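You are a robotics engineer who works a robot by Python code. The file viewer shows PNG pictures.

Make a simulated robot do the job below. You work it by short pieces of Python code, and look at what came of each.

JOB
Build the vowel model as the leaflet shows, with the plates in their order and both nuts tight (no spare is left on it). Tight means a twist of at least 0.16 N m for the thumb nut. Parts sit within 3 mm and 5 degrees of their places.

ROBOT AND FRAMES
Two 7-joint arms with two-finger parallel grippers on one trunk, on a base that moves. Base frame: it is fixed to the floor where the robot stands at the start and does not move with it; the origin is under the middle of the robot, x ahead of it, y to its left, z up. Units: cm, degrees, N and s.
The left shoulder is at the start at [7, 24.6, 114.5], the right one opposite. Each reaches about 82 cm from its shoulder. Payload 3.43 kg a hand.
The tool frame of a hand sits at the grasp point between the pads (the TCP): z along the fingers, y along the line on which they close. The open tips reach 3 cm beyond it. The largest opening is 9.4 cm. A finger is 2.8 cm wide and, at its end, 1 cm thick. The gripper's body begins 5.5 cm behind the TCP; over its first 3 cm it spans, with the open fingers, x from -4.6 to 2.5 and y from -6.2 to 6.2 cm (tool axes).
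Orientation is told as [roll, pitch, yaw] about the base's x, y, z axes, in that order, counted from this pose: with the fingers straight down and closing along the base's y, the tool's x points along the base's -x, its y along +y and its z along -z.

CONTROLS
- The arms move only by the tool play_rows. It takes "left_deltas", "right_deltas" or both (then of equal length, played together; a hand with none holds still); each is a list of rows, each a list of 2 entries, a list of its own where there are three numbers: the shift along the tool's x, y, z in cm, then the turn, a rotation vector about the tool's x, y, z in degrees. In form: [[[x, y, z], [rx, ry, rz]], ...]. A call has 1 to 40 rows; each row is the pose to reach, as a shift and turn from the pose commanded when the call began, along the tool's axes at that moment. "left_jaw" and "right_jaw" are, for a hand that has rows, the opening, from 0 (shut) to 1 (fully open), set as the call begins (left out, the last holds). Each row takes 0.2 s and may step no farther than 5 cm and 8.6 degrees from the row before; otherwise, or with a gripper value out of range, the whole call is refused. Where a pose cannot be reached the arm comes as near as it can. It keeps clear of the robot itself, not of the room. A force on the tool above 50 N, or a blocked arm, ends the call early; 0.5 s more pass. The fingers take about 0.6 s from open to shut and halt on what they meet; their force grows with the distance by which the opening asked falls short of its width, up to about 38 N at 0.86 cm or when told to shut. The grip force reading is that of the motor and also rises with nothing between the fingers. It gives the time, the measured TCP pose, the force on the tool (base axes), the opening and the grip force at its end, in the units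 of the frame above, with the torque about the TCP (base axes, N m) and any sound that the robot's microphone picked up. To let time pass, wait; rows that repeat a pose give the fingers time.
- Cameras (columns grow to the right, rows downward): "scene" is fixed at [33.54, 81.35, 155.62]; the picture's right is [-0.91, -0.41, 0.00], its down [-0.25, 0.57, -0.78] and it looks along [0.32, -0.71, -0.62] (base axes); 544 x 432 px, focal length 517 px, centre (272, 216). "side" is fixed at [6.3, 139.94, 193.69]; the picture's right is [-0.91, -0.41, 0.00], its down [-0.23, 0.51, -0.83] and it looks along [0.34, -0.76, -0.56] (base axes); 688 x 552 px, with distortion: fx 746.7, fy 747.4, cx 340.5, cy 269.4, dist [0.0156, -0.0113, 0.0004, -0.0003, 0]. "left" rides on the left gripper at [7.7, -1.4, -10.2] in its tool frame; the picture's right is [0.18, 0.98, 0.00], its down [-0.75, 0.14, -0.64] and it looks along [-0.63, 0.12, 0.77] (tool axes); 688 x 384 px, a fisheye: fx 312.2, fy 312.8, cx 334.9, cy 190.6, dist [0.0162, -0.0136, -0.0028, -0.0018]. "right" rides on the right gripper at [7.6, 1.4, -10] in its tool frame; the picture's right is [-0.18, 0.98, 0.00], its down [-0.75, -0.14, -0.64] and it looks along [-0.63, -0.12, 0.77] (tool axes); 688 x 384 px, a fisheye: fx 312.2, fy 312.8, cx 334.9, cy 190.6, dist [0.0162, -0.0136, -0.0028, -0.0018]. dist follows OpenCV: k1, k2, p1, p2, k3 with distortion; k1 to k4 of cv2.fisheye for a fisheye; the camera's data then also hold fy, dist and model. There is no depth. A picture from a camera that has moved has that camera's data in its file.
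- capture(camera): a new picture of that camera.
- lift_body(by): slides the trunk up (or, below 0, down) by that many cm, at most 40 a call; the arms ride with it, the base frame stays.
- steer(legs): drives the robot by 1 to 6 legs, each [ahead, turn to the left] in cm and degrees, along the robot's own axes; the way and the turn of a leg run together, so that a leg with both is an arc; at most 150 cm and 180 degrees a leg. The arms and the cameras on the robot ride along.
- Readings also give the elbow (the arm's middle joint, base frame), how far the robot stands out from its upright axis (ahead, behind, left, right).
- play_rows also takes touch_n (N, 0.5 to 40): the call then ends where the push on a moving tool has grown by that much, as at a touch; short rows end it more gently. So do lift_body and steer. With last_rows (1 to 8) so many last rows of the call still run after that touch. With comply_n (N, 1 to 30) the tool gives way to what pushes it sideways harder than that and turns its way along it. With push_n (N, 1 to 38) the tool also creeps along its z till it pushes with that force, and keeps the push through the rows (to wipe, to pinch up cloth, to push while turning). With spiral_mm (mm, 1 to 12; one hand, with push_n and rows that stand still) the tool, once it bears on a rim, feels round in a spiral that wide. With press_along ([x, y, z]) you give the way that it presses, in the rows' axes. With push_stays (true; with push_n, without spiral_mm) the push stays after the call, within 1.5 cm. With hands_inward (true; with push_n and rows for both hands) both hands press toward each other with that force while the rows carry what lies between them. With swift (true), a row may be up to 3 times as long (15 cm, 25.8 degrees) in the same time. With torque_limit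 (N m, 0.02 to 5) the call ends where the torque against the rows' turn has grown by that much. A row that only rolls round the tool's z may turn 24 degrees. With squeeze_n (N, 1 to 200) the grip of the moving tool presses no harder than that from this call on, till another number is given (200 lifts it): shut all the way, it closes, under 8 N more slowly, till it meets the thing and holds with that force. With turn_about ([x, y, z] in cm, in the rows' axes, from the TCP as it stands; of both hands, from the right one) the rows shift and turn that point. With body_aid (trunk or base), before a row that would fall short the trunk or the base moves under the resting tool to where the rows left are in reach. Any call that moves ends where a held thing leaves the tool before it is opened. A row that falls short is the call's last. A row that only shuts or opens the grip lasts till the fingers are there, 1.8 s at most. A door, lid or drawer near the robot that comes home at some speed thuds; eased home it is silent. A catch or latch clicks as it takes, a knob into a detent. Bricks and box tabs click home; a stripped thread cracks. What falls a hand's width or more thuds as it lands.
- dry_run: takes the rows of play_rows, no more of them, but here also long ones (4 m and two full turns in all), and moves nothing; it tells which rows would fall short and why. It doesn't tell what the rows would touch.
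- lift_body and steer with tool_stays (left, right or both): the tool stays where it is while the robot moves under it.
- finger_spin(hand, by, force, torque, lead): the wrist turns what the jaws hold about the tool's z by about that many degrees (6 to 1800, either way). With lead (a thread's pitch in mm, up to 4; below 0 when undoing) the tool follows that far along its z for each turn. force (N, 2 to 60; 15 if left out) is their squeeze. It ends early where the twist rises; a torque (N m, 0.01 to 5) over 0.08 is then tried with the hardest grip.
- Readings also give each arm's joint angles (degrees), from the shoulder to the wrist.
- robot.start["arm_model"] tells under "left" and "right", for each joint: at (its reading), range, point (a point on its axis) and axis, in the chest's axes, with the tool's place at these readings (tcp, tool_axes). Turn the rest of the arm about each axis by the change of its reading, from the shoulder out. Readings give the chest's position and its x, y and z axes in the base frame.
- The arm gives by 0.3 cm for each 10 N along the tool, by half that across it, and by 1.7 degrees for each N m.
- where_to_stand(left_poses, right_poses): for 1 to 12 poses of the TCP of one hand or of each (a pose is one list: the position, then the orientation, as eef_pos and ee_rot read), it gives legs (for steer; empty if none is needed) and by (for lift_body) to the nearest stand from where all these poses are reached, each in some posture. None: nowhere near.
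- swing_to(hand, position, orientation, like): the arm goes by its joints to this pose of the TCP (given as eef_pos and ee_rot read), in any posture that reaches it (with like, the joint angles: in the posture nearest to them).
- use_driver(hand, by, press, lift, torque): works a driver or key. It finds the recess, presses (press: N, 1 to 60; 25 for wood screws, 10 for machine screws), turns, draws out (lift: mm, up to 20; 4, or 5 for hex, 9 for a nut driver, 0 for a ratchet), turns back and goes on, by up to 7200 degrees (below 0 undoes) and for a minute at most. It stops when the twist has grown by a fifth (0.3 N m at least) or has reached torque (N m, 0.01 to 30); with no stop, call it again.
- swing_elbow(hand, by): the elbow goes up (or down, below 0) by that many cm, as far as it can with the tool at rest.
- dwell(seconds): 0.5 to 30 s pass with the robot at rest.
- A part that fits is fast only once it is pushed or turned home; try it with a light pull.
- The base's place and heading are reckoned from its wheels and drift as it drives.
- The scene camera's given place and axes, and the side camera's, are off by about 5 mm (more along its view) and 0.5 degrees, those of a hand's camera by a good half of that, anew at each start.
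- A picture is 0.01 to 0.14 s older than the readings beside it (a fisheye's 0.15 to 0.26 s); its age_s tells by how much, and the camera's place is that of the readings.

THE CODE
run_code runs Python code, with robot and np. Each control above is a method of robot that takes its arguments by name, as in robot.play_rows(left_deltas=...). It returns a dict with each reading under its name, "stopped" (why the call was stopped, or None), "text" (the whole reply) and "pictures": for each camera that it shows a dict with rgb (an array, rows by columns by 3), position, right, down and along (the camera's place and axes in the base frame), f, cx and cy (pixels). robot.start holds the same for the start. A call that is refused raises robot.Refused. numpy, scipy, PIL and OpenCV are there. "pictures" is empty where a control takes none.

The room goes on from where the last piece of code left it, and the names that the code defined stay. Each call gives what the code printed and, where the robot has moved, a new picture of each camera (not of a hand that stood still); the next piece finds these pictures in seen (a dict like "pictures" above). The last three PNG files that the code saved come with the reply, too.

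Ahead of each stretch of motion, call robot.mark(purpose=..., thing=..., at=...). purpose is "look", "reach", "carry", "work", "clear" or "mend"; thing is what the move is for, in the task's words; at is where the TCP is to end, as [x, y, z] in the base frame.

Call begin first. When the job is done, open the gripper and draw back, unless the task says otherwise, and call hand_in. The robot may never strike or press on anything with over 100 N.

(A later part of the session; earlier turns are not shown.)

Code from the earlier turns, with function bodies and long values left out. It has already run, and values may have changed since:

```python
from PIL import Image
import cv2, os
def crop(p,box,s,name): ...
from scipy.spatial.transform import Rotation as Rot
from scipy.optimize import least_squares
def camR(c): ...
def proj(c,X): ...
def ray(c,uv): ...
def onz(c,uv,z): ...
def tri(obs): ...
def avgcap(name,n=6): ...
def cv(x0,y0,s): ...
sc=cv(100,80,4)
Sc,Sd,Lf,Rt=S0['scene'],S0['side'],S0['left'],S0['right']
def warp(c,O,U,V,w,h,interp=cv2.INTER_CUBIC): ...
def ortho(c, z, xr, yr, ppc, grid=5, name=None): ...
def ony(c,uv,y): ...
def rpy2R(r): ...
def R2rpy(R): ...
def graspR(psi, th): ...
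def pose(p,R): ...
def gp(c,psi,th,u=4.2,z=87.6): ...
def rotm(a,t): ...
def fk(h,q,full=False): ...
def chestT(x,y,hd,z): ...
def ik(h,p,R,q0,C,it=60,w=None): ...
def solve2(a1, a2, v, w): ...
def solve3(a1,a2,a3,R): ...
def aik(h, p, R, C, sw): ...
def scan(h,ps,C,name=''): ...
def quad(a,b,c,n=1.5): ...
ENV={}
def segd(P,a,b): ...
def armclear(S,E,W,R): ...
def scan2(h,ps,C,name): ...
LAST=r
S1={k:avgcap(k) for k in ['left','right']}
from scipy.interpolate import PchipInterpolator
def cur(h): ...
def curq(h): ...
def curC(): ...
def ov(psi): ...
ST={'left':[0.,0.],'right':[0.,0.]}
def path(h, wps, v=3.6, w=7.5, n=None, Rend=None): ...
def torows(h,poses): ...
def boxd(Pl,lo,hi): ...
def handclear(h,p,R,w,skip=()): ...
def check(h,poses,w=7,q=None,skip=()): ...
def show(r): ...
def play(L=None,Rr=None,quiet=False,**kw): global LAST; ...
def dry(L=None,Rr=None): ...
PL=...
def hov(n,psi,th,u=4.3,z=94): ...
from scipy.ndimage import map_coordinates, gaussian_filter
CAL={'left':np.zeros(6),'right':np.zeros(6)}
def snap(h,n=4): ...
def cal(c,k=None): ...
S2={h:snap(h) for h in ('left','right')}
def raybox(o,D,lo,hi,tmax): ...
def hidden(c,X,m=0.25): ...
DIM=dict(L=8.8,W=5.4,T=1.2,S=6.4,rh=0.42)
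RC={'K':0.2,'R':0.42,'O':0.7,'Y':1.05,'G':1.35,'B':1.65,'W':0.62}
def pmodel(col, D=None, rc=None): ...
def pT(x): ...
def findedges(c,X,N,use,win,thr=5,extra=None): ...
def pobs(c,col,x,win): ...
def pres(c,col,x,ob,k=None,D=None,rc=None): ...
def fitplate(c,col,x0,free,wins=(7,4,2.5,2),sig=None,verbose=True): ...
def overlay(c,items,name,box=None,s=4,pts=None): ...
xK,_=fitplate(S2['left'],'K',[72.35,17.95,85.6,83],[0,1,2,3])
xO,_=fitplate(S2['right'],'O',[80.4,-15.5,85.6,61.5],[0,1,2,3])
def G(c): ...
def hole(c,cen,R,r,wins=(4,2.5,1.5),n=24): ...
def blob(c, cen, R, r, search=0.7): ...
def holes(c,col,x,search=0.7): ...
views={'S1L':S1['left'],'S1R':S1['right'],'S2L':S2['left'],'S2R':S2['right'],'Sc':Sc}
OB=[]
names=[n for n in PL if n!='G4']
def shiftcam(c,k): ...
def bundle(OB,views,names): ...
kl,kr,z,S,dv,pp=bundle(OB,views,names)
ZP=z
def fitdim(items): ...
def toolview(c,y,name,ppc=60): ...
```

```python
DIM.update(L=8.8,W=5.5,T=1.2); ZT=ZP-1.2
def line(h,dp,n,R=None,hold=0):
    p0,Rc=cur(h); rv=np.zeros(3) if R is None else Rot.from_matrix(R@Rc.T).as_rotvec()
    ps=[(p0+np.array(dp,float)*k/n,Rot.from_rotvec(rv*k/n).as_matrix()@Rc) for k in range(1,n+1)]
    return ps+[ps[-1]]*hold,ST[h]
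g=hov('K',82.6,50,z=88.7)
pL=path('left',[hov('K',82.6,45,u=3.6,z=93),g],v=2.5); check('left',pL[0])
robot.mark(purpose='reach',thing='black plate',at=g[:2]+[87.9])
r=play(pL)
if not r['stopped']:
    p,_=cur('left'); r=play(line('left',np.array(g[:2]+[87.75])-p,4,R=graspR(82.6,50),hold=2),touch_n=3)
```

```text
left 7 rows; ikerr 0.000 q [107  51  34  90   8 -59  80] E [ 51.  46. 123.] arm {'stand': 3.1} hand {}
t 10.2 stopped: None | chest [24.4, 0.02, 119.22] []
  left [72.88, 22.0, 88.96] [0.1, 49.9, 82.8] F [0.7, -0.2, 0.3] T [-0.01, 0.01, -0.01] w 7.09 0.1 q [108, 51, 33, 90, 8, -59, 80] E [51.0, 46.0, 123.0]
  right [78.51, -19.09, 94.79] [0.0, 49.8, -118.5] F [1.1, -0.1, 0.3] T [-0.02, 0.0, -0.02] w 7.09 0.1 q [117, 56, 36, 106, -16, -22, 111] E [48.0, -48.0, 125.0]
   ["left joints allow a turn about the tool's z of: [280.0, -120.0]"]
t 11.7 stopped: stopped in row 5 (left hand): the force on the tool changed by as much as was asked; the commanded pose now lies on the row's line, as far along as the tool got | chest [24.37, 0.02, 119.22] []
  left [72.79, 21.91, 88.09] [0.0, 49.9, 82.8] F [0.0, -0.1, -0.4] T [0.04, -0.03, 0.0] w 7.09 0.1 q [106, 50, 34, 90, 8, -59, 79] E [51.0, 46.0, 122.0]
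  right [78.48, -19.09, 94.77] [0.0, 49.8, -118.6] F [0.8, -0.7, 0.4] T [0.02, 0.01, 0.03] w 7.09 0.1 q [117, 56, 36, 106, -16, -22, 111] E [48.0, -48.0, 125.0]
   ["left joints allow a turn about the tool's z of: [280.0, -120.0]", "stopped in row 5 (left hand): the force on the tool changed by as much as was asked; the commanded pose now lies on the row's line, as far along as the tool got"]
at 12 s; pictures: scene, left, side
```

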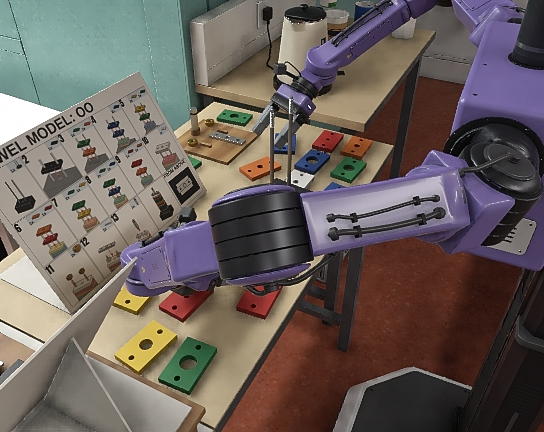

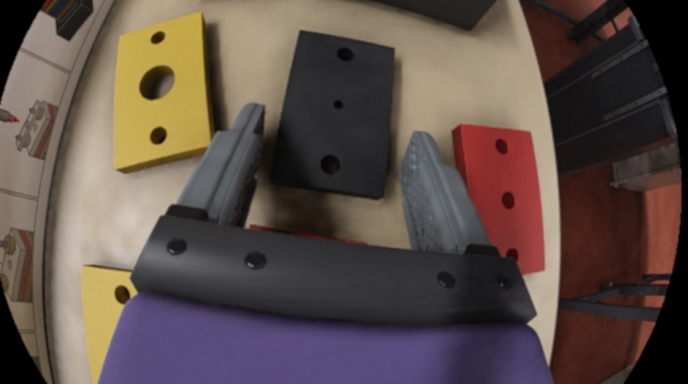

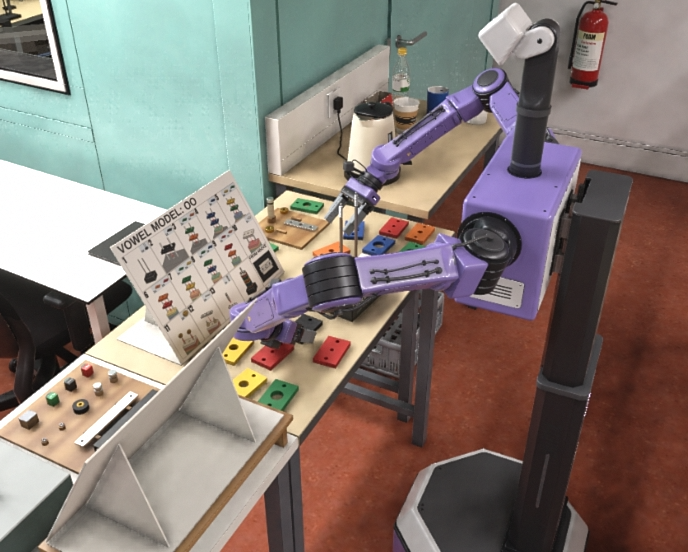

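```python
def snapG(h,n=4):
    c=snap(h,n); G(c); return c
def addview(vn,c,ns,search=0.5):
    views[vn]=c; k=0
    for n in ns:
        for s,o in holes(c,n[0],[*PL[n][:2],ZP,PL[n][2]],search).items(): OB.append((vn,n,s,o[0],o[1])); k+=1
    return k
c=snapG('left'); print(addview('S3L',c,['K','Y1','R1','Y2']))
xK,_=fitplate(c,'K',[*PL['K'][:2],ZP,PL['K'][2]],[0,1,2,3],wins=(4,2))
print('plate in tool',(xK[:3]-c['tp'])@c['tR'])
r=play(line('left',[0,0,0],1),left_jaw=0.0)
```

```text
5
fit K [72.36 17.78 86.21 82.47] n 71 rms 0.60
plate in tool [ 1.24223008 -0.08754824  4.38669994]
t 12.6 stopped: None | chest [24.38, 0.01, 119.23] []
  left [72.81, 21.91, 88.09] [0.3, 50.0, 82.8] F [-0.2, -0.2, 0.4] T [0.0, 0.02, -0.01] w 5.49 37.8 q [106, 50, 34, 90, 8, -59, 79] E [51.0, 46.0, 122.0]
  right [78.49, -19.1, 94.77] [0.0, 49.8, -118.6] F [0.1, -1.0, 0.0] T [0.01, -0.02, -0.01] w 7.09 0.0 q [117, 56, 36, 106, -16, -22, 111] E [48.0, -48.0, 125.0]
   ["left joints allow a turn about the tool's z of: [280.0, -120.0]"]
at 13 s; pictures: scene, left, side
```

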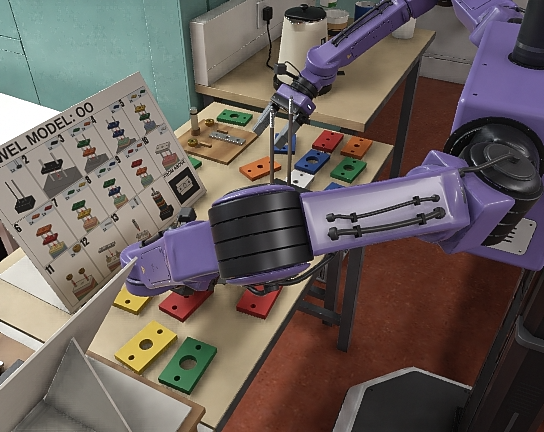

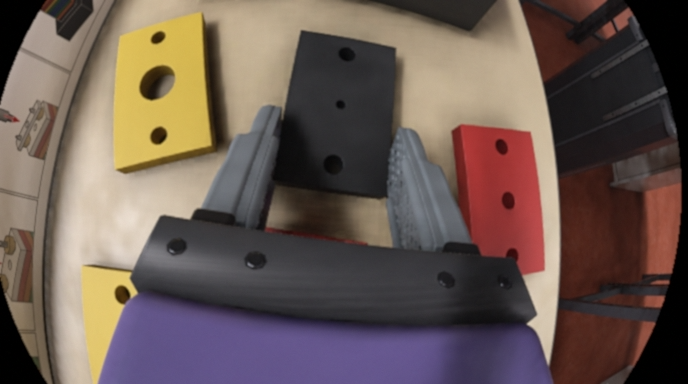

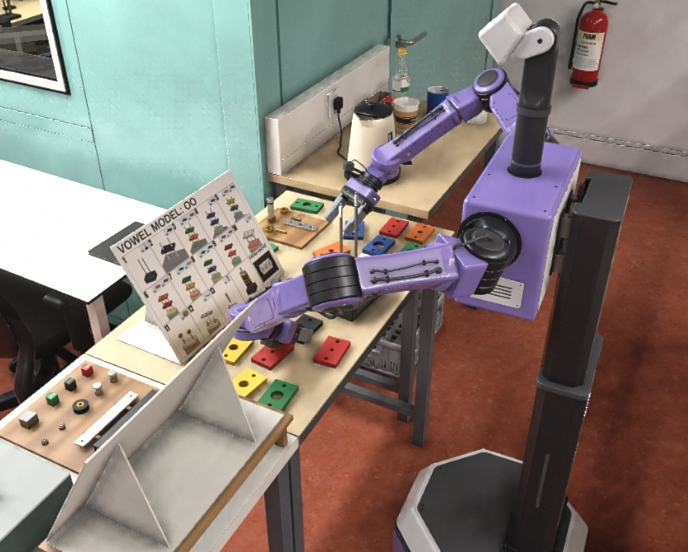

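```python
def inhand(c,col,x0,verbose=True):
    # plate pose from edges and hole centres
    x=np.array(list(x0[:4])+[0,0],float); x00=x.copy()
    x,_=fitplate(c,col,x,[0,1,2,3],wins=(7,4,2),sig=[1,1,.3,3],verbose=False)
    for it in range(2):
        ob=pobs(c,col,x,2); ok=ob[0]&(pmodel(col)[2]<2); ob=(ok,ob[1],ob[2]); p,R=pT(x); H={}
        for s in (-1,0,1):
            X=p+R[:,0]*s*DIM['S']/2
            if hidden(cal(c),X+np.array([[.4,0,0],[-.4,0,0],[0,.4,0],[0,-.4,0]]),0.05).any(): continue
            o=hole(c,X,R,DIM['rh'] if s else RC[col],wins=(3,2,1.5))
            if o and o[2]<0.6: H[s]=o[0]
        def f(v):
            D=dict(DIM,L=DIM['L']+v[6],W=DIM['W']+v[6]); p,R=pT(v[:6])
            rh=np.ravel([proj(cal(c),p+R[:,0]*s*DIM['S']/2)[0]-q for s,q in H.items()])
            return np.r_[pres(c,col,v[:6],ob,D=D)*0.5,rh*3,v[6]/0.3,v[4]/1.5,v[5]/4]
        s=least_squares(f,np.r_[x,0],loss='soft_l1',f_scale=0.5); x=s.x[:6]
    p,R=pT(x); pt=(p-c['tp'])@c['tR']
    if verbose: print('plate',col,x.round(2),'bias %.2f'%s.x[6],'holes',list(H),'n',ok.sum(),'cost %.1f'%s.cost,'in tool',pt.round(2))
    return x,pt,c['tR'].T@R
c=snapG('left'); xK,ptK,RtK=inhand(c,'K',[72.3,17.7,86.2,82.8])
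RODC=np.array([67.05,2.0,113.6]); RPSI=79.7
o=ov(RPSI); lat=ov(RPSI-90)
t=RODC+o*(4.3+4.5)+lat*5
pL=path('left',[[72.7,20.5,93,82,50],[73,17.5,106,81,50],[73.2,16,116,80,50],[t[0],t[1],119,RPSI,50]]); check('left',pL[0])
robot.mark(purpose='carry',thing='black plate',at=[t[0],t[1],119])
r=play(pL)
```

```text
plate K [72.26 17.73 86.15 83.02  0.48  0.19] bias 0.03 holes [-1, 0, 1] n 34 cost 1.2 in tool [ 1.22 -0.    4.47]
left 12 rows; ikerr 0.000 q [142  39  40  96  19 -74 117] E [ 48.  41. 137.] arm {'stand': 3.3} hand {'rods': 5.0}
t 15.6 stopped: None | chest [24.4, 0.01, 119.21] []
  left [73.62, 9.71, 118.97] [0.1, 49.8, 79.8] F [-0.3, 0.4, -0.8] T [0.0, -0.05, -0.02] w 5.49 38.0 q [142, 39, 40, 96, 19, -74, 118] E [48.0, 41.0, 137.0]
  right [78.5, -19.09, 94.76] [0.0, 49.8, -118.6] F [0.3, -0.9, -0.7] T [0.01, -0.03, 0.03] w 7.09 0.0 q [117, 56, 36, 106, -16, -22, 111] E [48.0, -48.0, 125.0]
   ["left joints allow a turn about the tool's z of: [350.0, -70.0]"]
at 16 s; pictures: scene, left, side
```

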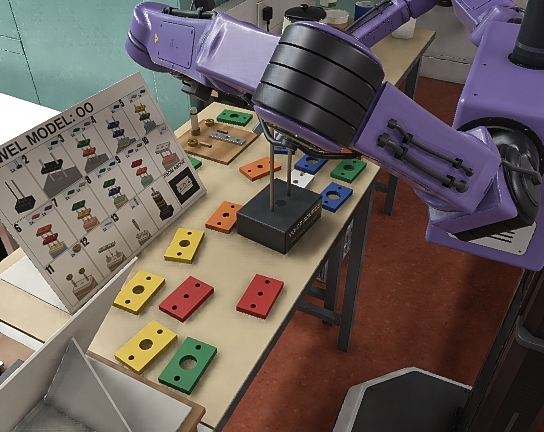

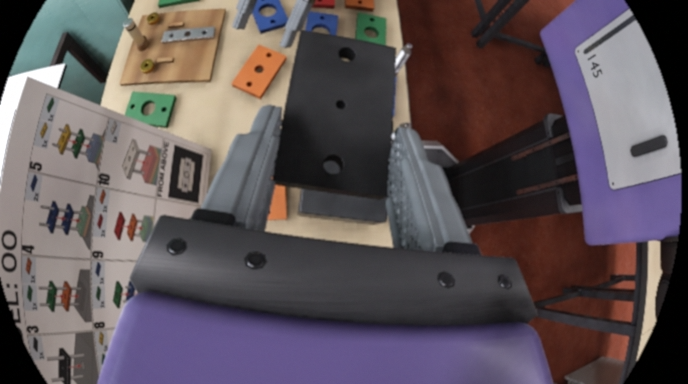

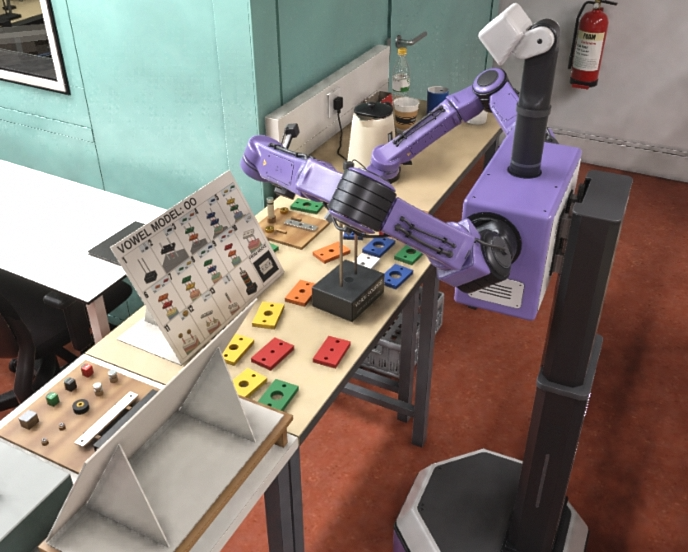

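```python
c4=snapG('left'); xK,ptK,RtK=inhand(c4,'K',[*(c4['tp']+c4['tR']@ptK),79.8])
PL['G4']=(99.3,-9.8,-10)
print(addview('S4L',c4,['O2','B3','G4','G2','B2']))
names=[n for n in PL]
kl,kr,z,S,dv,pp=bundle(OB,views,names); print(kl.round(2),kr.round(2),z,S); print(dv.round(2))
crop(c4,(360,20,440,160),8,'a.png')
crop(S1['left'],(250,0,380,50),8,'b.png')
crop(S1['right'],(530,50,688,175),7,'c.png')
```

```text
plate K [ 72.82   5.57 116.94  79.77   0.65   0.12] bias 0.05 holes [0, 1] n 36 cost 1.5 in tool [1.17 0.05 4.53]
7
sd [0.08 0.07 0.1  0.08 0.09 0.08 0.09 0.06 0.09 0.07 0.12 0.1  0.07 0.01]
rms [0.11, 0.16, 0.13, 0.13, 0.14, 0.09, 0.08]
[-0.02 -0.03 -0.01  0.2  -0.05  0.1 ] [ 0.35  0.05 -0.79  0.23  0.2  -0.02] 86.02510943011441 6.414393458964077
[[-0.02  0.01  0.01  0.    0.03  0.01]
 [ 0.01 -0.   -0.03  0.03  0.02 -0.12]
 [ 0.06  0.03  0.01  0.02 -0.04  0.01]
 [-0.   -0.01  0.04 -0.03 -0.02  0.13]
 [ 0.81 -0.77 -0.08  0.14  0.17 -0.13]
 [-0.03 -0.04 -0.03 -0.01  0.01 -0.01]
 [-0.01  0.01 -0.    0.02  0.01 -0.01]]
at 16 s; pictures: a.png, b.png, c.png
```

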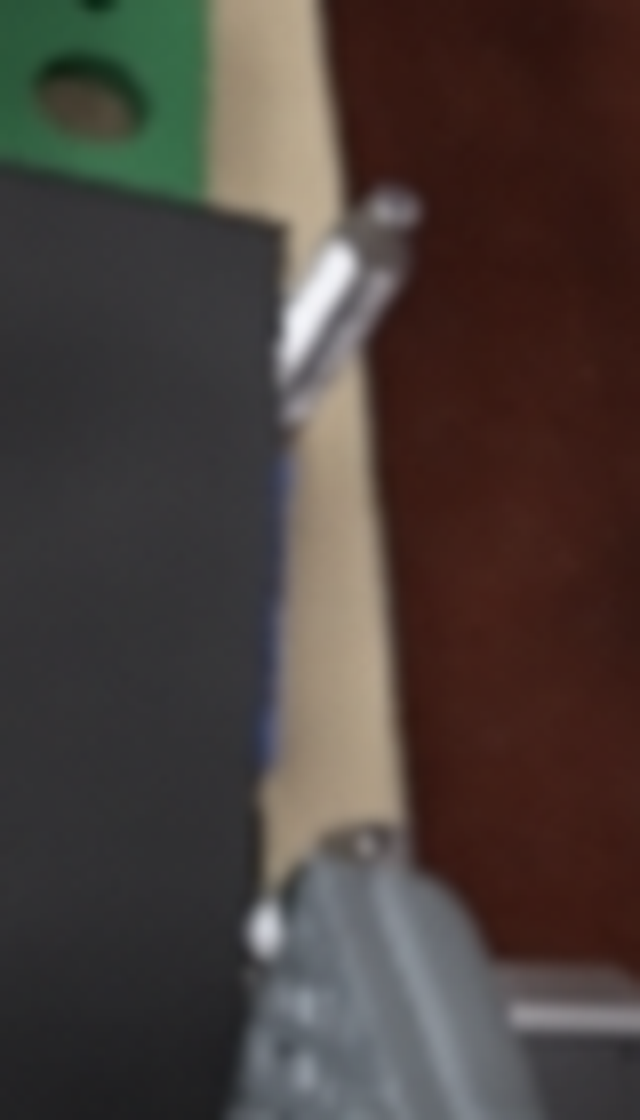

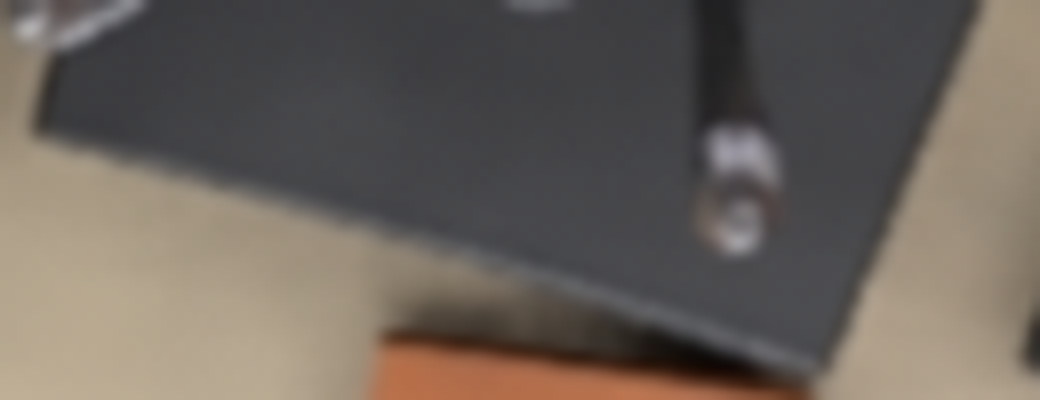

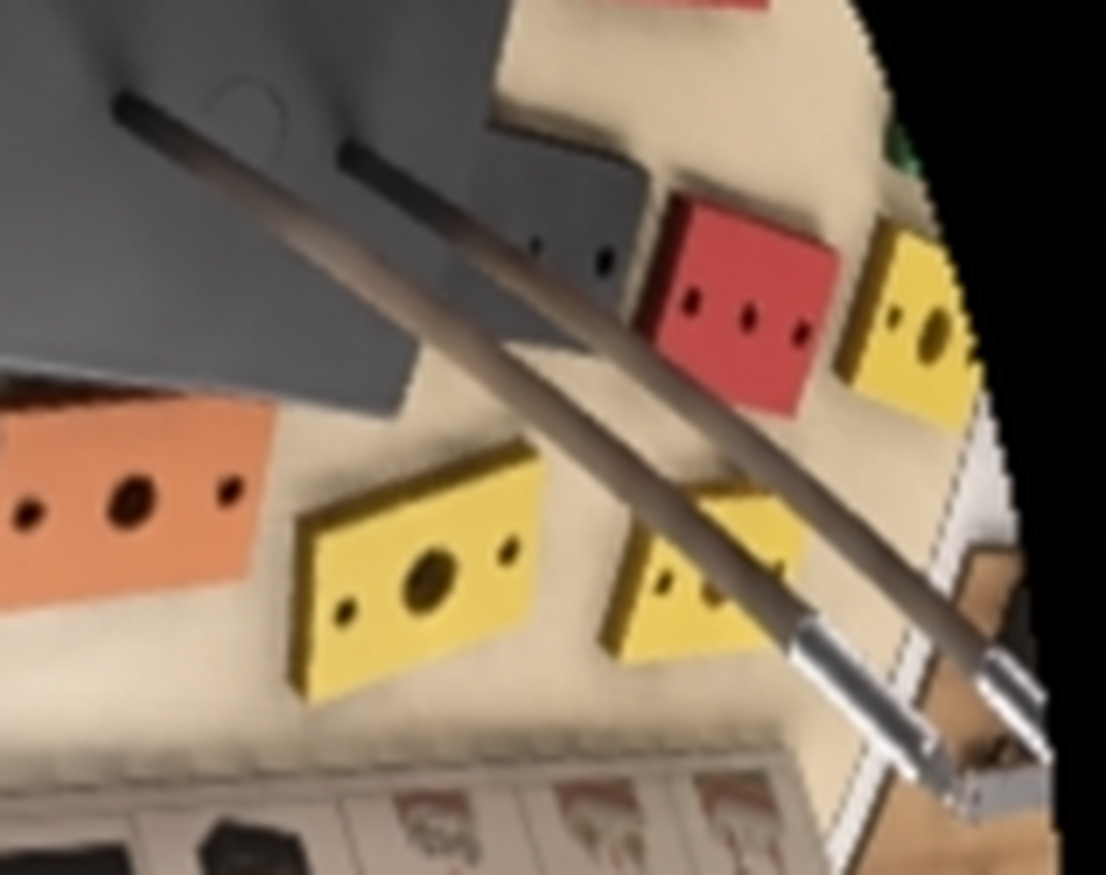

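```python
CAL['left']=kl.copy(); CAL['right']=kr.copy(); ZP=z; DIM['S']=S; PL.update({n:tuple(p) for n,p in zip(names,pp)})
VC={n:shiftcam(cal(c),dv[i]) for i,(n,c) in enumerate(views.items())}
a8=cv(360,20,8); b8=cv(250,0,8); c7=cv(530,50,7)
tR,e=tri([(VC['S4L'],a8(396,209)),(VC['S1L'],b8(32,28)),(VC['S1R'],c7(957,797)),(VC['Sc'],sc(765,68))]); print(tR.round(2),e)
tL,e=tri([(VC['S4L'],a8(366,846)),(VC['S1L'],b8(738,230)),(VC['Sc'],sc(688,122))]); print(tL.round(2),e)
print(np.linalg.norm(tL-tR),np.degrees(np.arctan2(*(tL-tR)[[1,0]])))
b24=cv(0,0,1452/605)
print(tri([(VC['S1R'],c7(124,102)),(VC['Sc'],sc(754,459))]),tri([(VC['S1R'],c7(349,155)),(VC['Sc'],sc(688,522))]))
print('c4 only',onz(VC['S4L'],[a8(396,209),a8(366,846)],(tL[2]+tR[2])/2).round(2))
print(PL['G4'])
def rodpts(tips,z0=91,r=0.4):
    return np.array([[t[0]+r*np.cos(a),t[1]+r*np.sin(a),z] for t in tips for z in (z0,97,103,109,t[2]-1.0) for a in np.arange(6)*np.pi/3]+[list(t) for t in tips])
overlay(VC['S1R']|{'tR':np.eye(3)} if False else S1['right'],[],'a.png',s=6,pts=rodpts([tL,tR]))
overlay(S2['right'],[],'b.png',box=(0,0,200,150),s=6,pts=rodpts([tL,tR]))
overlay(c4,[('K',xK)],'c.png',box=(250,10,450,220),s=5,pts=rodpts([tL,tR]))
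```

```text
[ 66.85  -0.82 113.73] [array([0.5, 0.7]), array([ 0.7, -1.3]), array([-1. , -0.5]), array([-0.5, -0.9])]
[ 67.93   5.35 113.47] [array([0.8, 0.3]), array([-0.8, -0.4]), array([-0.4,  0. ])]
6.26552610252027 79.99224293374543
(array([66.74945758, -0.96146266, 91.26247885]), [array([0.1, 0.7]), array([0.4, 0.2])]) (array([67.81055439,  5.35072974, 91.27389222]), [array([0. , 0.1]), array([0.1, 0. ])])
c4 only [[ 66.81  -0.97 113.6 ]
 [ 68.04   5.38 113.6 ]]
(np.float64(99.3392568820135), np.float64(-9.904929098674884), np.float64(-11.018697042915509))
at 16 s; pictures: a.png, b.png, c.png
```

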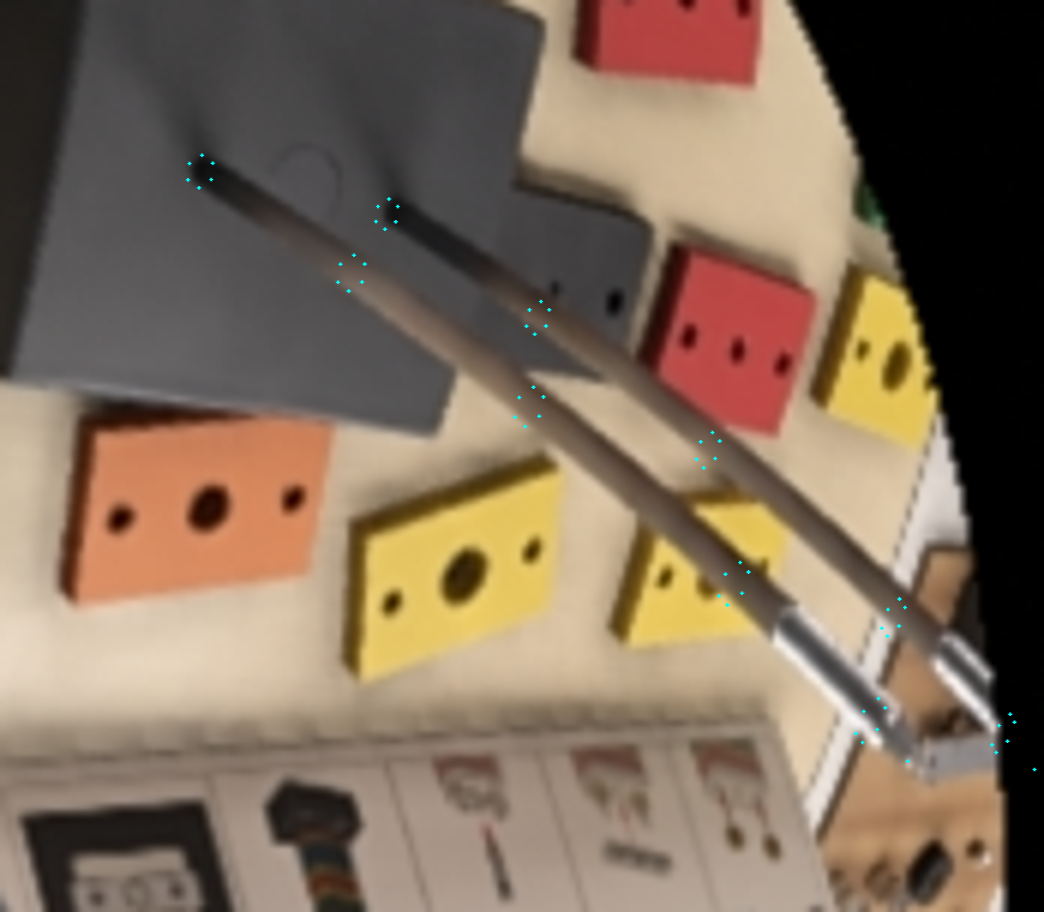

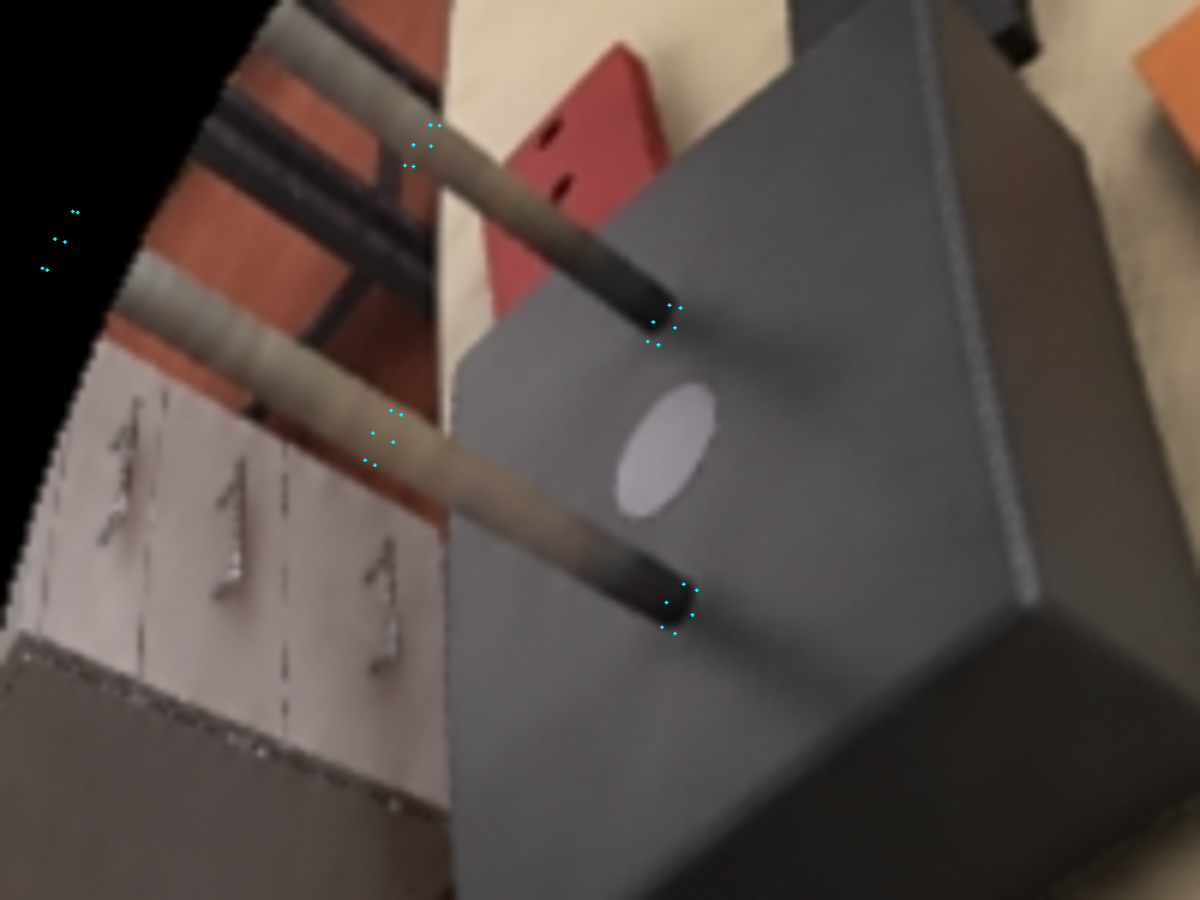

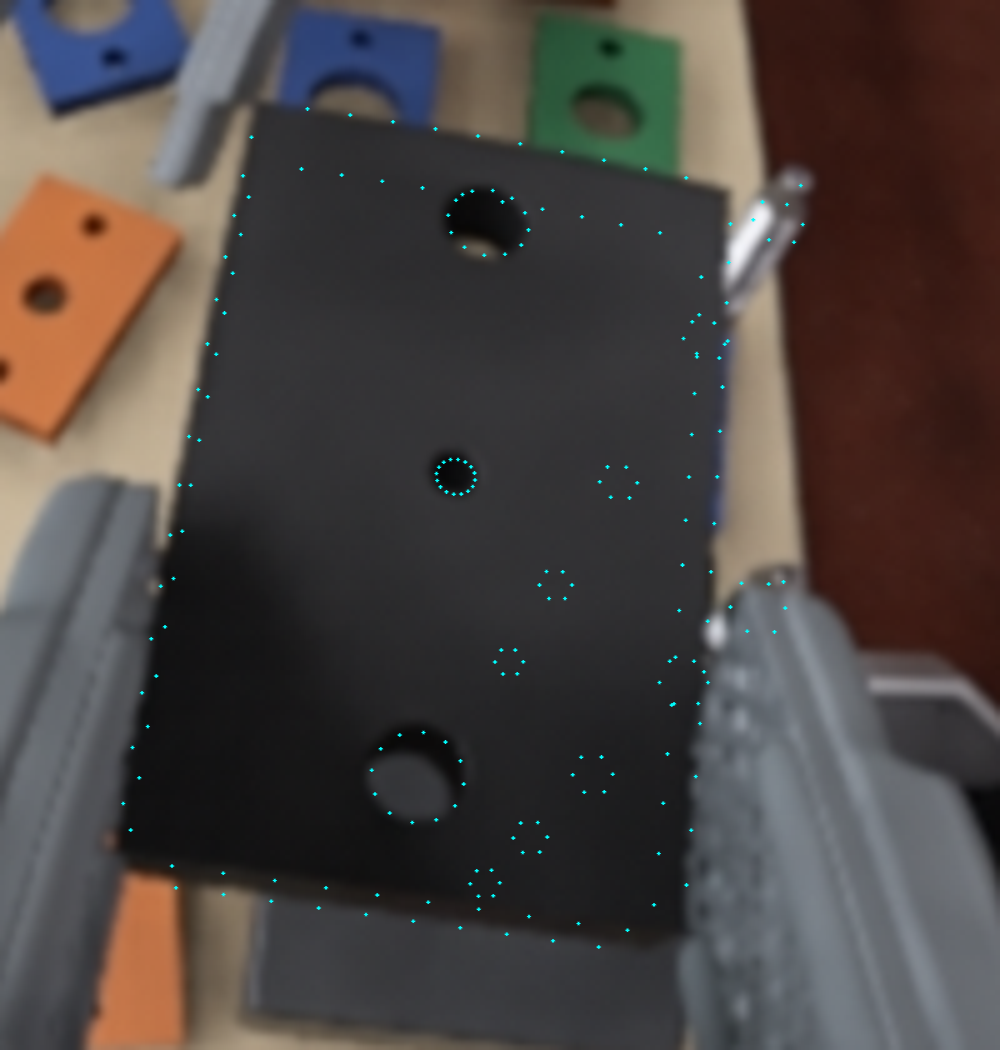

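```python
CR={h:cur(h)[1] for h in ('left','right')}   # estimate of the commanded orientation
CR['left']=Rot.from_matrix([CR['left'],graspR(RPSI,50)]).mean().as_matrix()
def torows(h,poses):
    p0,Rm=cur(h); Rc=CR[h]; rows=[]; N=len(poses); e=Rot.from_matrix(Rc@Rm.T).as_rotvec()
    return [[(Rc.T@(p-p0)).round(4).tolist(),np.degrees(Rot.from_matrix(Rc.T@R).as_rotvec()).round(4).tolist()] for p,R in poses]
def line(h,dp,n,R=None,hold=0):
    p0,_=cur(h); Rc=CR[h]; rv=np.zeros(3) if R is None else Rot.from_matrix(R@Rc.T).as_rotvec()
    ps=[(p0+np.array(dp,float)*k/n,Rot.from_rotvec(rv*k/n).as_matrix()@Rc) for k in range(1,n+1)]
    return ps+[ps[-1]]*hold,ST[h]
LOG=[]
def play(L=None,Rr=None,quiet=False,**kw):
    global LAST
    d={}; N=max(len(a[0]) for a in (L,Rr) if a)
    for h,a in (('left',L),('right',Rr)):
        if a: rows=torows(h,a[0]); d[h+'_deltas']=rows+[rows[-1]]*(N-len(rows))
    r=robot.play_rows(**d,**kw); LAST=r
    for h,a in (('left',L),('right',Rr)):
        if a:
            ST[h]=list(a[1]); p,Rm=cur(h); Rc=a[0][-1][1]; e=Rot.from_matrix(Rm@Rc.T).as_rotvec()
            LOG.append((h,(p-a[0][-1][0]).round(2),np.degrees(e).round(2)))
            CR[h]=Rot.from_rotvec(e*(1 if np.degrees(np.linalg.norm(e))>1.5 else 0.15)).as_matrix()@Rc
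            if not quiet:
                print('%s t=%.1f'%(h[0].upper(),r['time_s']),r[h+'_eef_pos'],'err',LOG[-1][1],LOG[-1][2],'F',r[h+'_force'],'T',r[h+'_torque'],'w',r[h+'_gripper_width'],r[h+'_finger_force'],'q',np.round(r[h+'_joint angles']).astype(int).tolist(),'E',np.round(r[h+'_elbow']).astype(int).tolist(),'cz',r['chest position'][2])
    ex=[l for l in r['text'].split('\n') if l and not l.startswith(('time_s','left_','right_','trunk travel','robot x','stands out','chest ','left joints','right joints'))]
    if ex: print('   !',ex)
    return r
RODC=np.array([67.39,2.21,113.6]); RPSI=79.7; ZB=91.05
def tcp_for(pt,psi,th,zbot,c=None):
    R=graspR(psi,th); c=RODC if c is None else c
    return np.array([c[0],c[1],zbot+1.2])-R@pt
ptK=np.array([1.21,0.0,4.47])
t=tcp_for(ptK,RPSI,50,114.5)
robot.mark(purpose='carry',thing='black plate',at=tcp_for(ptK,RPSI,50,ZB).tolist())
r=play(path('left',[[*t,RPSI,50]],v=2.0))
c5=snapG('left'); overlay(c5,[],'a.png',box=(250,10,450,220),s=5,pts=np.array([RODC+ov(RPSI)*3.2,RODC-ov(RPSI)*3.2]))
```

```text
L t=17.4 [67.93, 6.3, 117.5] err [-0.21 -0.04 -0.15] [-0.14 -0.23  0.01] F [-0.4, -0.5, 0.3] T [0.04, 0.01, 0.04] w 5.49 37.9 q [148, 41, 39, 111, 16, -62, 116] E [46, 42, 137] cz 119.21
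at 17 s; pictures: scene, left, side, a.png
```

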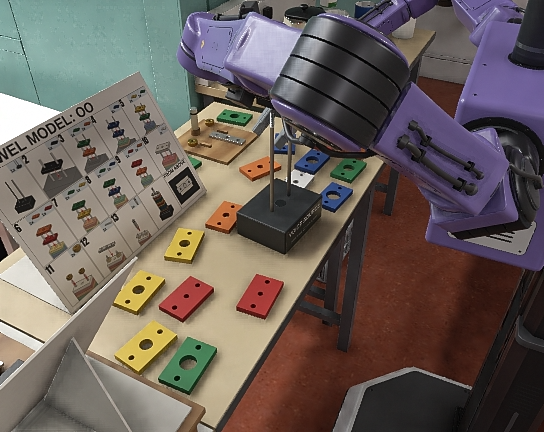

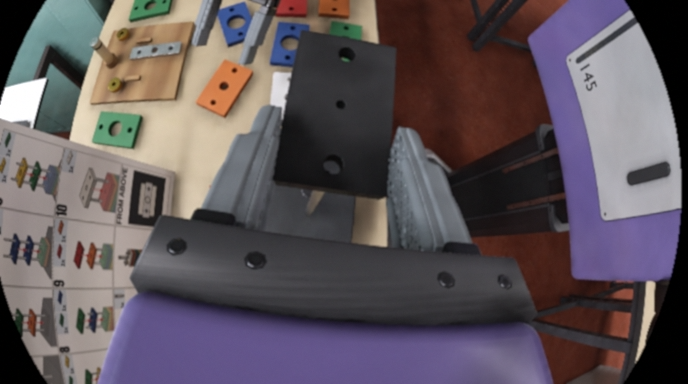

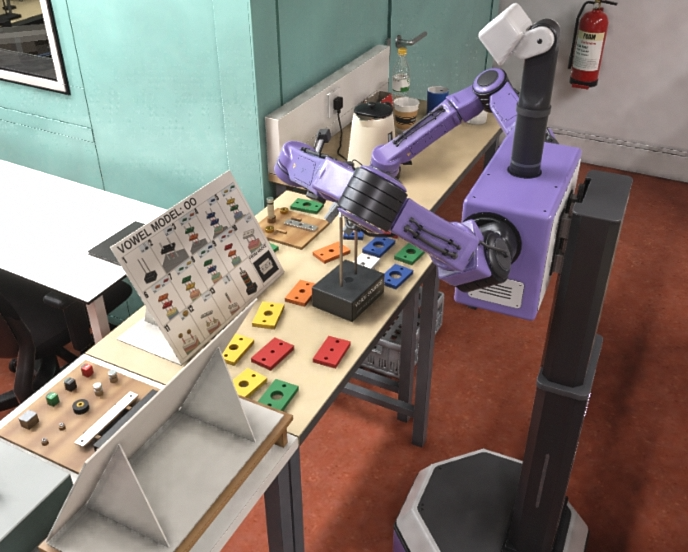

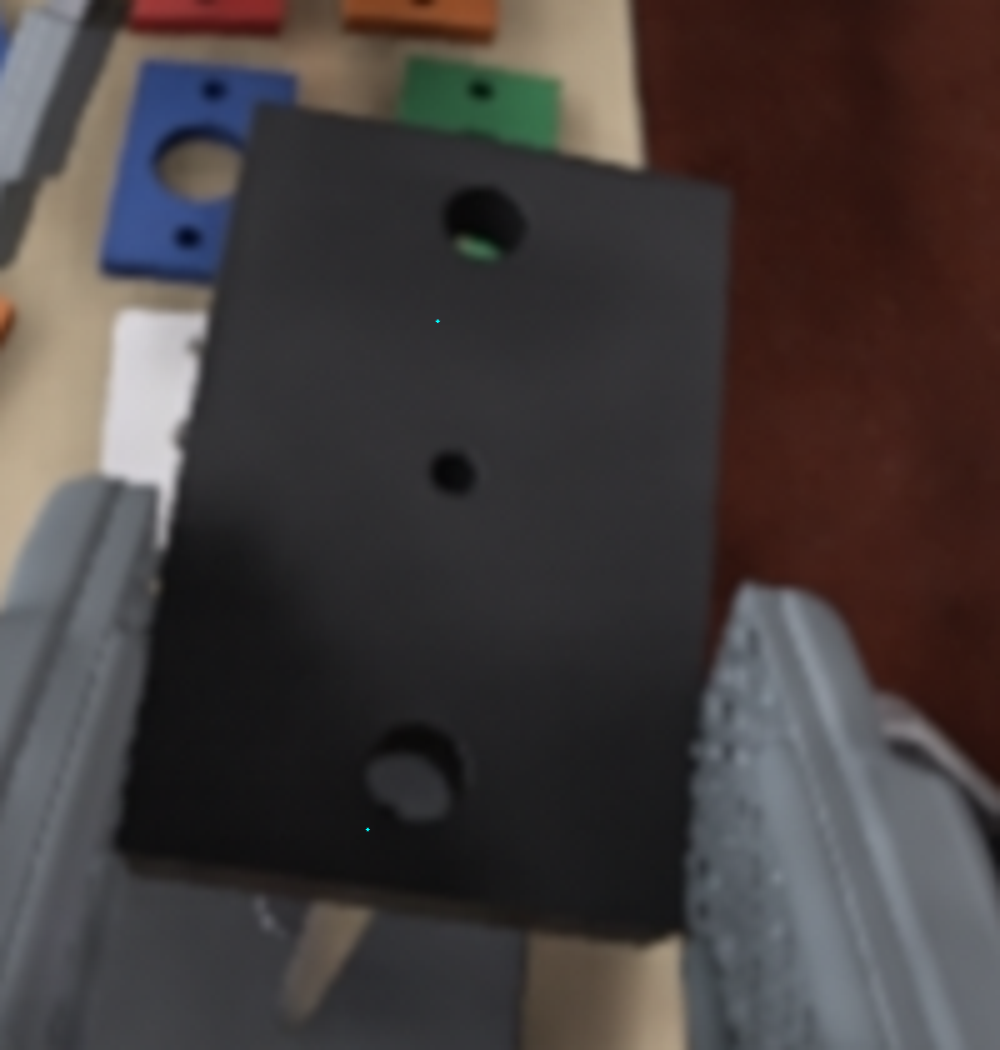

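```python
def poly(h,pts,step,R=None,hold=0):
    p0,_=cur(h); R=CR[h] if R is None else R; ps=[]; a=p0
    for b in pts:
        b=np.array(b,float); n=max(1,int(np.ceil(np.linalg.norm(b-a)/step))); ps+=[(a+(b-a)*k/n,R) for k in range(1,n+1)]; a=b
    return ps+[ps[-1]]*hold,ST[h]
r=play(poly('left',[tcp_for(ptK,RPSI,50,114.1),tcp_for(ptK,RPSI,50,111.3)],0.4,R=graspR(RPSI,50),hold=2),touch_n=3)
c6=snapG('left'); overlay(c6,[],'a.png',box=(250,10,450,220),s=5,pts=np.array([RODC+ov(RPSI)*3.2,RODC-ov(RPSI)*3.2]))
```

```text
L t=19.8 [68.11, 6.36, 114.59] err [-0.03  0.02  0.14] [-0.14 -0.23  0.01] F [-0.3, 0.1, 0.7] T [0.04, 0.05, -0.01] w 5.49 38.1 q [145, 41, 38, 112, 14, -58, 112] E [47, 42, 137] cz 119.21
at 20 s; pictures: scene, left, side, a.png
```

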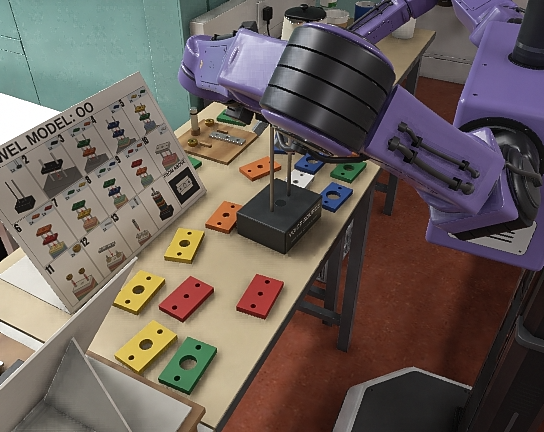

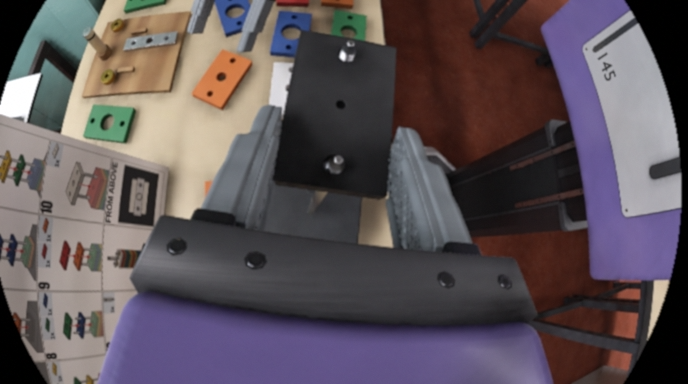

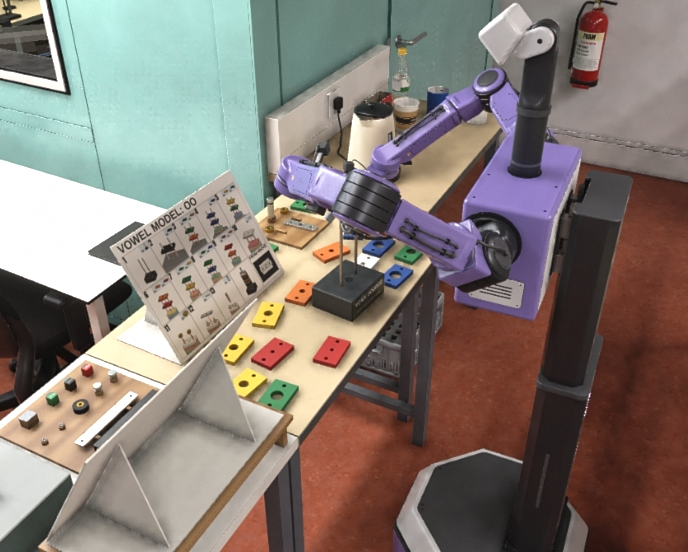

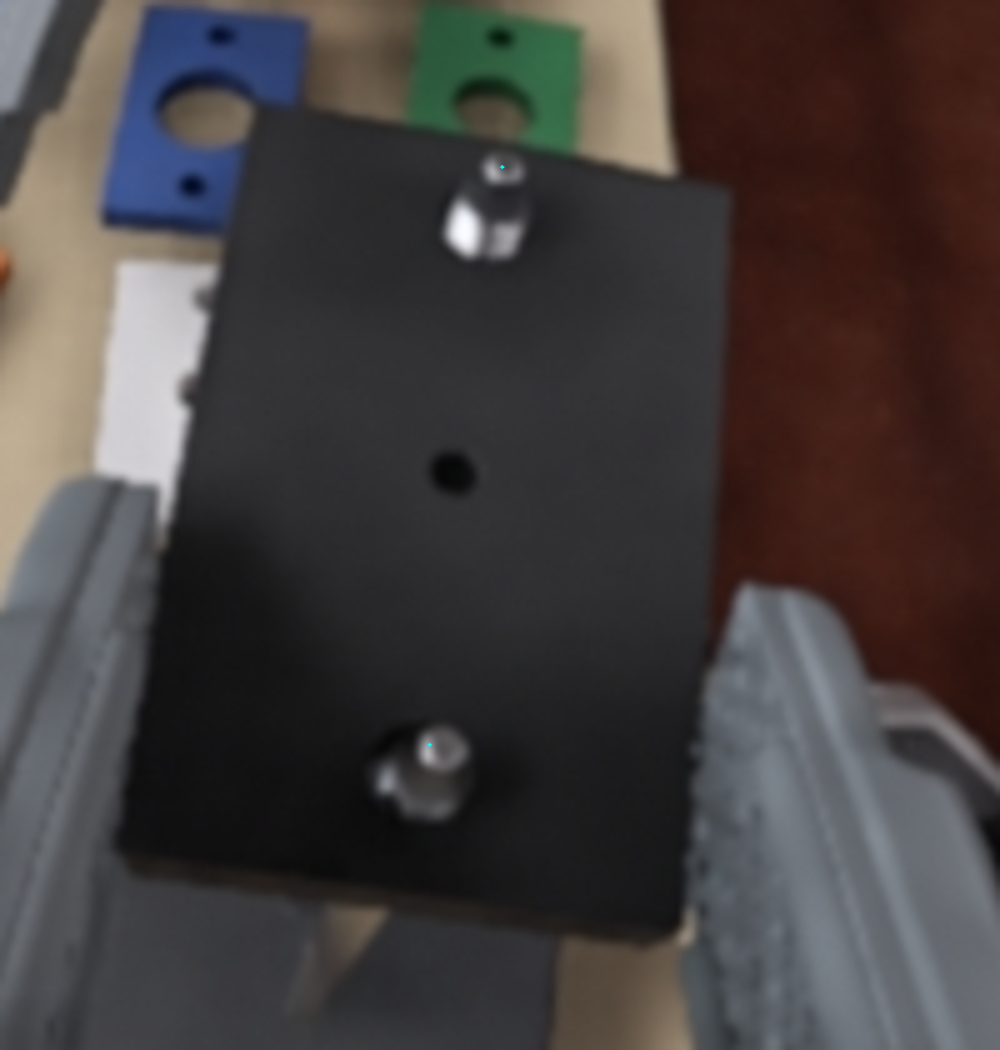

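```python
a5=cv(250,10,5)
T=onz(cal(c6),[a5(443,748),a5(503,168)],113.6); print(T.round(2),np.linalg.norm(T[0]-T[1]),np.degrees(np.arctan2(*(T[0]-T[1])[[1,0]])))
RODC=np.r_[T.mean(0)[:2],113.6]; RPSI=80.6
ENV['rods']=np.array([[*(RODC+s*3.2*ov(RPSI))[:2],z] for s in (1,-1) for z in np.arange(91,113.9,0.4)])
pL=poly('left',[tcp_for(ptK,RPSI,50,110.5),tcp_for(ptK,RPSI,50,90.7)],0.6,R=graspR(RPSI,50)); check('left',pL[0],w=5.5)
r=play(pL,touch_n=4)
```

```text
[[ 67.84   5.39 113.6 ]
 [ 66.81  -0.93 113.6 ]] 6.401797187737775 80.71585087184116
left 35 rows; ikerr 0.000 q [115  39  37 109   5 -37  86] E [ 54.  41. 127.] arm {'stand': 9.6, 'rods': 5.6} hand {'rods': 1.6}
L t=28.9 [68.15, 6.42, 94.38] err [0.14 0.04 0.53] [-0.02 -0.13  0.05] F [-0.2, -0.7, 0.5] T [0.07, 0.04, -0.03] w 5.49 37.9 q [116, 39, 37, 109, 5, -37, 87] E [54, 41, 127] cz 119.25
   ! ["stopped in row 35 (left hand): the force on the tool changed by as much as was asked; the commanded pose now lies on the row's line, as far along as the tool got"]
at 29 s; pictures: scene, left, side
```

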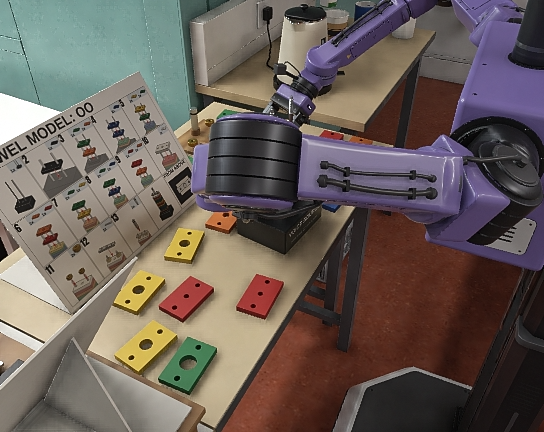

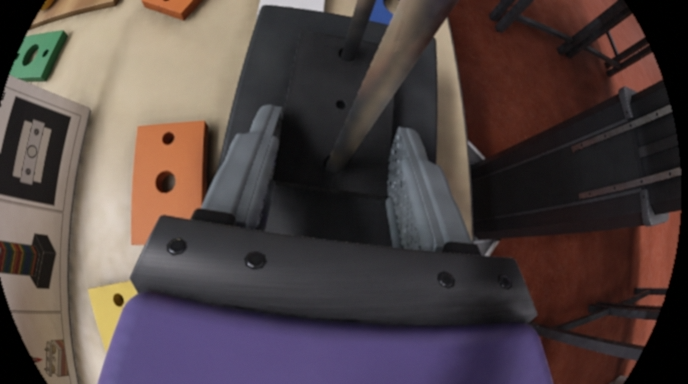

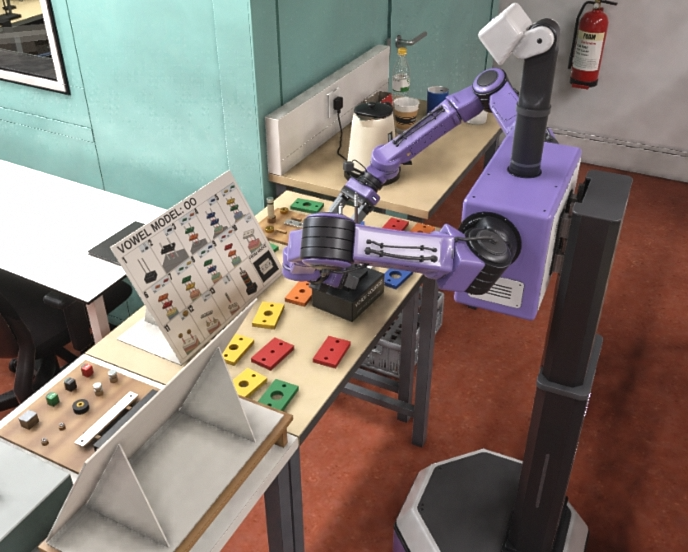

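```python
ZB=91.2; ZP=86.15
def path(h,wps,v=3.6,w=7.5,n=None,Rend=None,pre=0):
    p0,_=cur(h); Rc=CR[h]; K=np.array([[*p0,*ST[h]]]+[list(a) for a in wps],float)
    dK=np.diff(K,axis=0); L=np.maximum(np.linalg.norm(dK[:,:3],axis=1)/v,np.hypot(dK[:,3],dK[:,4])/w)+1e-3
    s=np.r_[0,np.cumsum(L)]; f=PchipInterpolator(s,K,axis=0)
    ss=np.linspace(0,s[-1],400); D=f(ss); dD=np.diff(D,axis=0)
    a=np.r_[0,np.cumsum(np.maximum(np.linalg.norm(dD[:,:3],axis=1)/v,np.hypot(dD[:,3],dD[:,4])/w)+1e-9)]
    N=n or int(np.ceil(a[-1]+2)); N=max(N,2)
    t=np.arange(1,N+1)-0.5; vel=np.minimum(1,np.minimum(t,N-t)/2.0); u=np.cumsum(vel)/vel.sum()
    Q=f(np.interp(u*a[-1],a,ss))
    e0=Rot.from_matrix(Rc@graspR(*K[0,3:]).T).as_rotvec()
    e1=np.zeros(3) if Rend is None else Rot.from_matrix(Rend@graspR(*K[-1,3:]).T).as_rotvec()
    return [(p0,Rc)]*pre+[(q[:3],Rot.from_rotvec(e0*(1-k)+e1*k).as_matrix()@graspR(q[3],q[4])) for q,k in zip(Q,u)],list(K[-1,3:])
ST['left']=[RPSI,50]
p,_=cur('left'); b=p+ov(RPSI)*5+[0,0,3]
hY=hov('Y1',102.9,50,z=95)
pL=path('left',[[*b,RPSI,50],hY],pre=1); check('left',pL[0])
robot.mark(purpose='clear',thing='black plate',at=hY[:3])
r=play(pL,left_jaw=0.76)
def locate(h,n,verbose=True):
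    c=snapG(h); x0=np.array([*PL[n][:2],ZP,PL[n][2]])
    x,_=fitplate(c,n[0],x0,[0,1,3],wins=(7,4,2),verbose=False); H=holes(c,n[0],x,0.3)
    if len(H)==2:
        A=onz(cal(c),[H[1][0],H[-1][0]],ZP); d=A[0]-A[1]; xh=np.array([*A.mean(0),np.degrees(np.arctan2(d[1],d[0]))]); xh[3]=x[3]+(xh[3]-x[3]+90)%180-90
        if verbose: print(n,'map',x0.round(2),'edges',x.round(2),'holes',xh.round(2),'S %.2f'%np.linalg.norm(d))
        x=np.r_[xh[:3],(xh[3]+x[3])/2]
    elif verbose: print(n,'map',x0.round(2),'edges only',x.round(2))
    PL[n]=(x[0],x[1],x[3]); return c,x
c,x=locate('right','O2')
g=hov('O2',x[3]-180,50,z=88.1)
robot.mark(purpose='reach',thing='orange plate',at=g[:3])
r=play(path('right',[g],v=0.6),touch_n=4)
```

```text
left 10 rows; ikerr 0.000 q [114  46  34  88  12 -47  92] E [ 52.  44. 126.] arm {'stand': 3.8, 'rods': 5.7} hand {'leaflet': 5.7, 'rods': 1.7}
L t=31.7 [81.05, 20.33, 95.04] err [-0.27 -0.15  0.04] [-0.22  0.08  0.15] F [2.3, 0.3, 0.0] T [0.01, 0.0, -0.03] w 7.14 0.1 q [115, 47, 33, 89, 12, -46, 92] E [52, 44, 126] cz 119.26
O2 map [ 80.29 -15.58  86.15  61.23] edges [ 80.17 -15.62  86.15  61.7 ] holes [ 80.16 -15.62  86.15  61.57] S 6.37
Traceback (most recent call last):
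  File "code26", line 33, in <module>
    r=play(path('right',[g],v=0.6),touch_n=4)
  File "code23", line 17, in play
    r=robot.play_rows(**d,**kw); LAST=r
Refused: row 1 steps farther than a row can; nothing moved
at 32 s; pictures: scene, left, side
```

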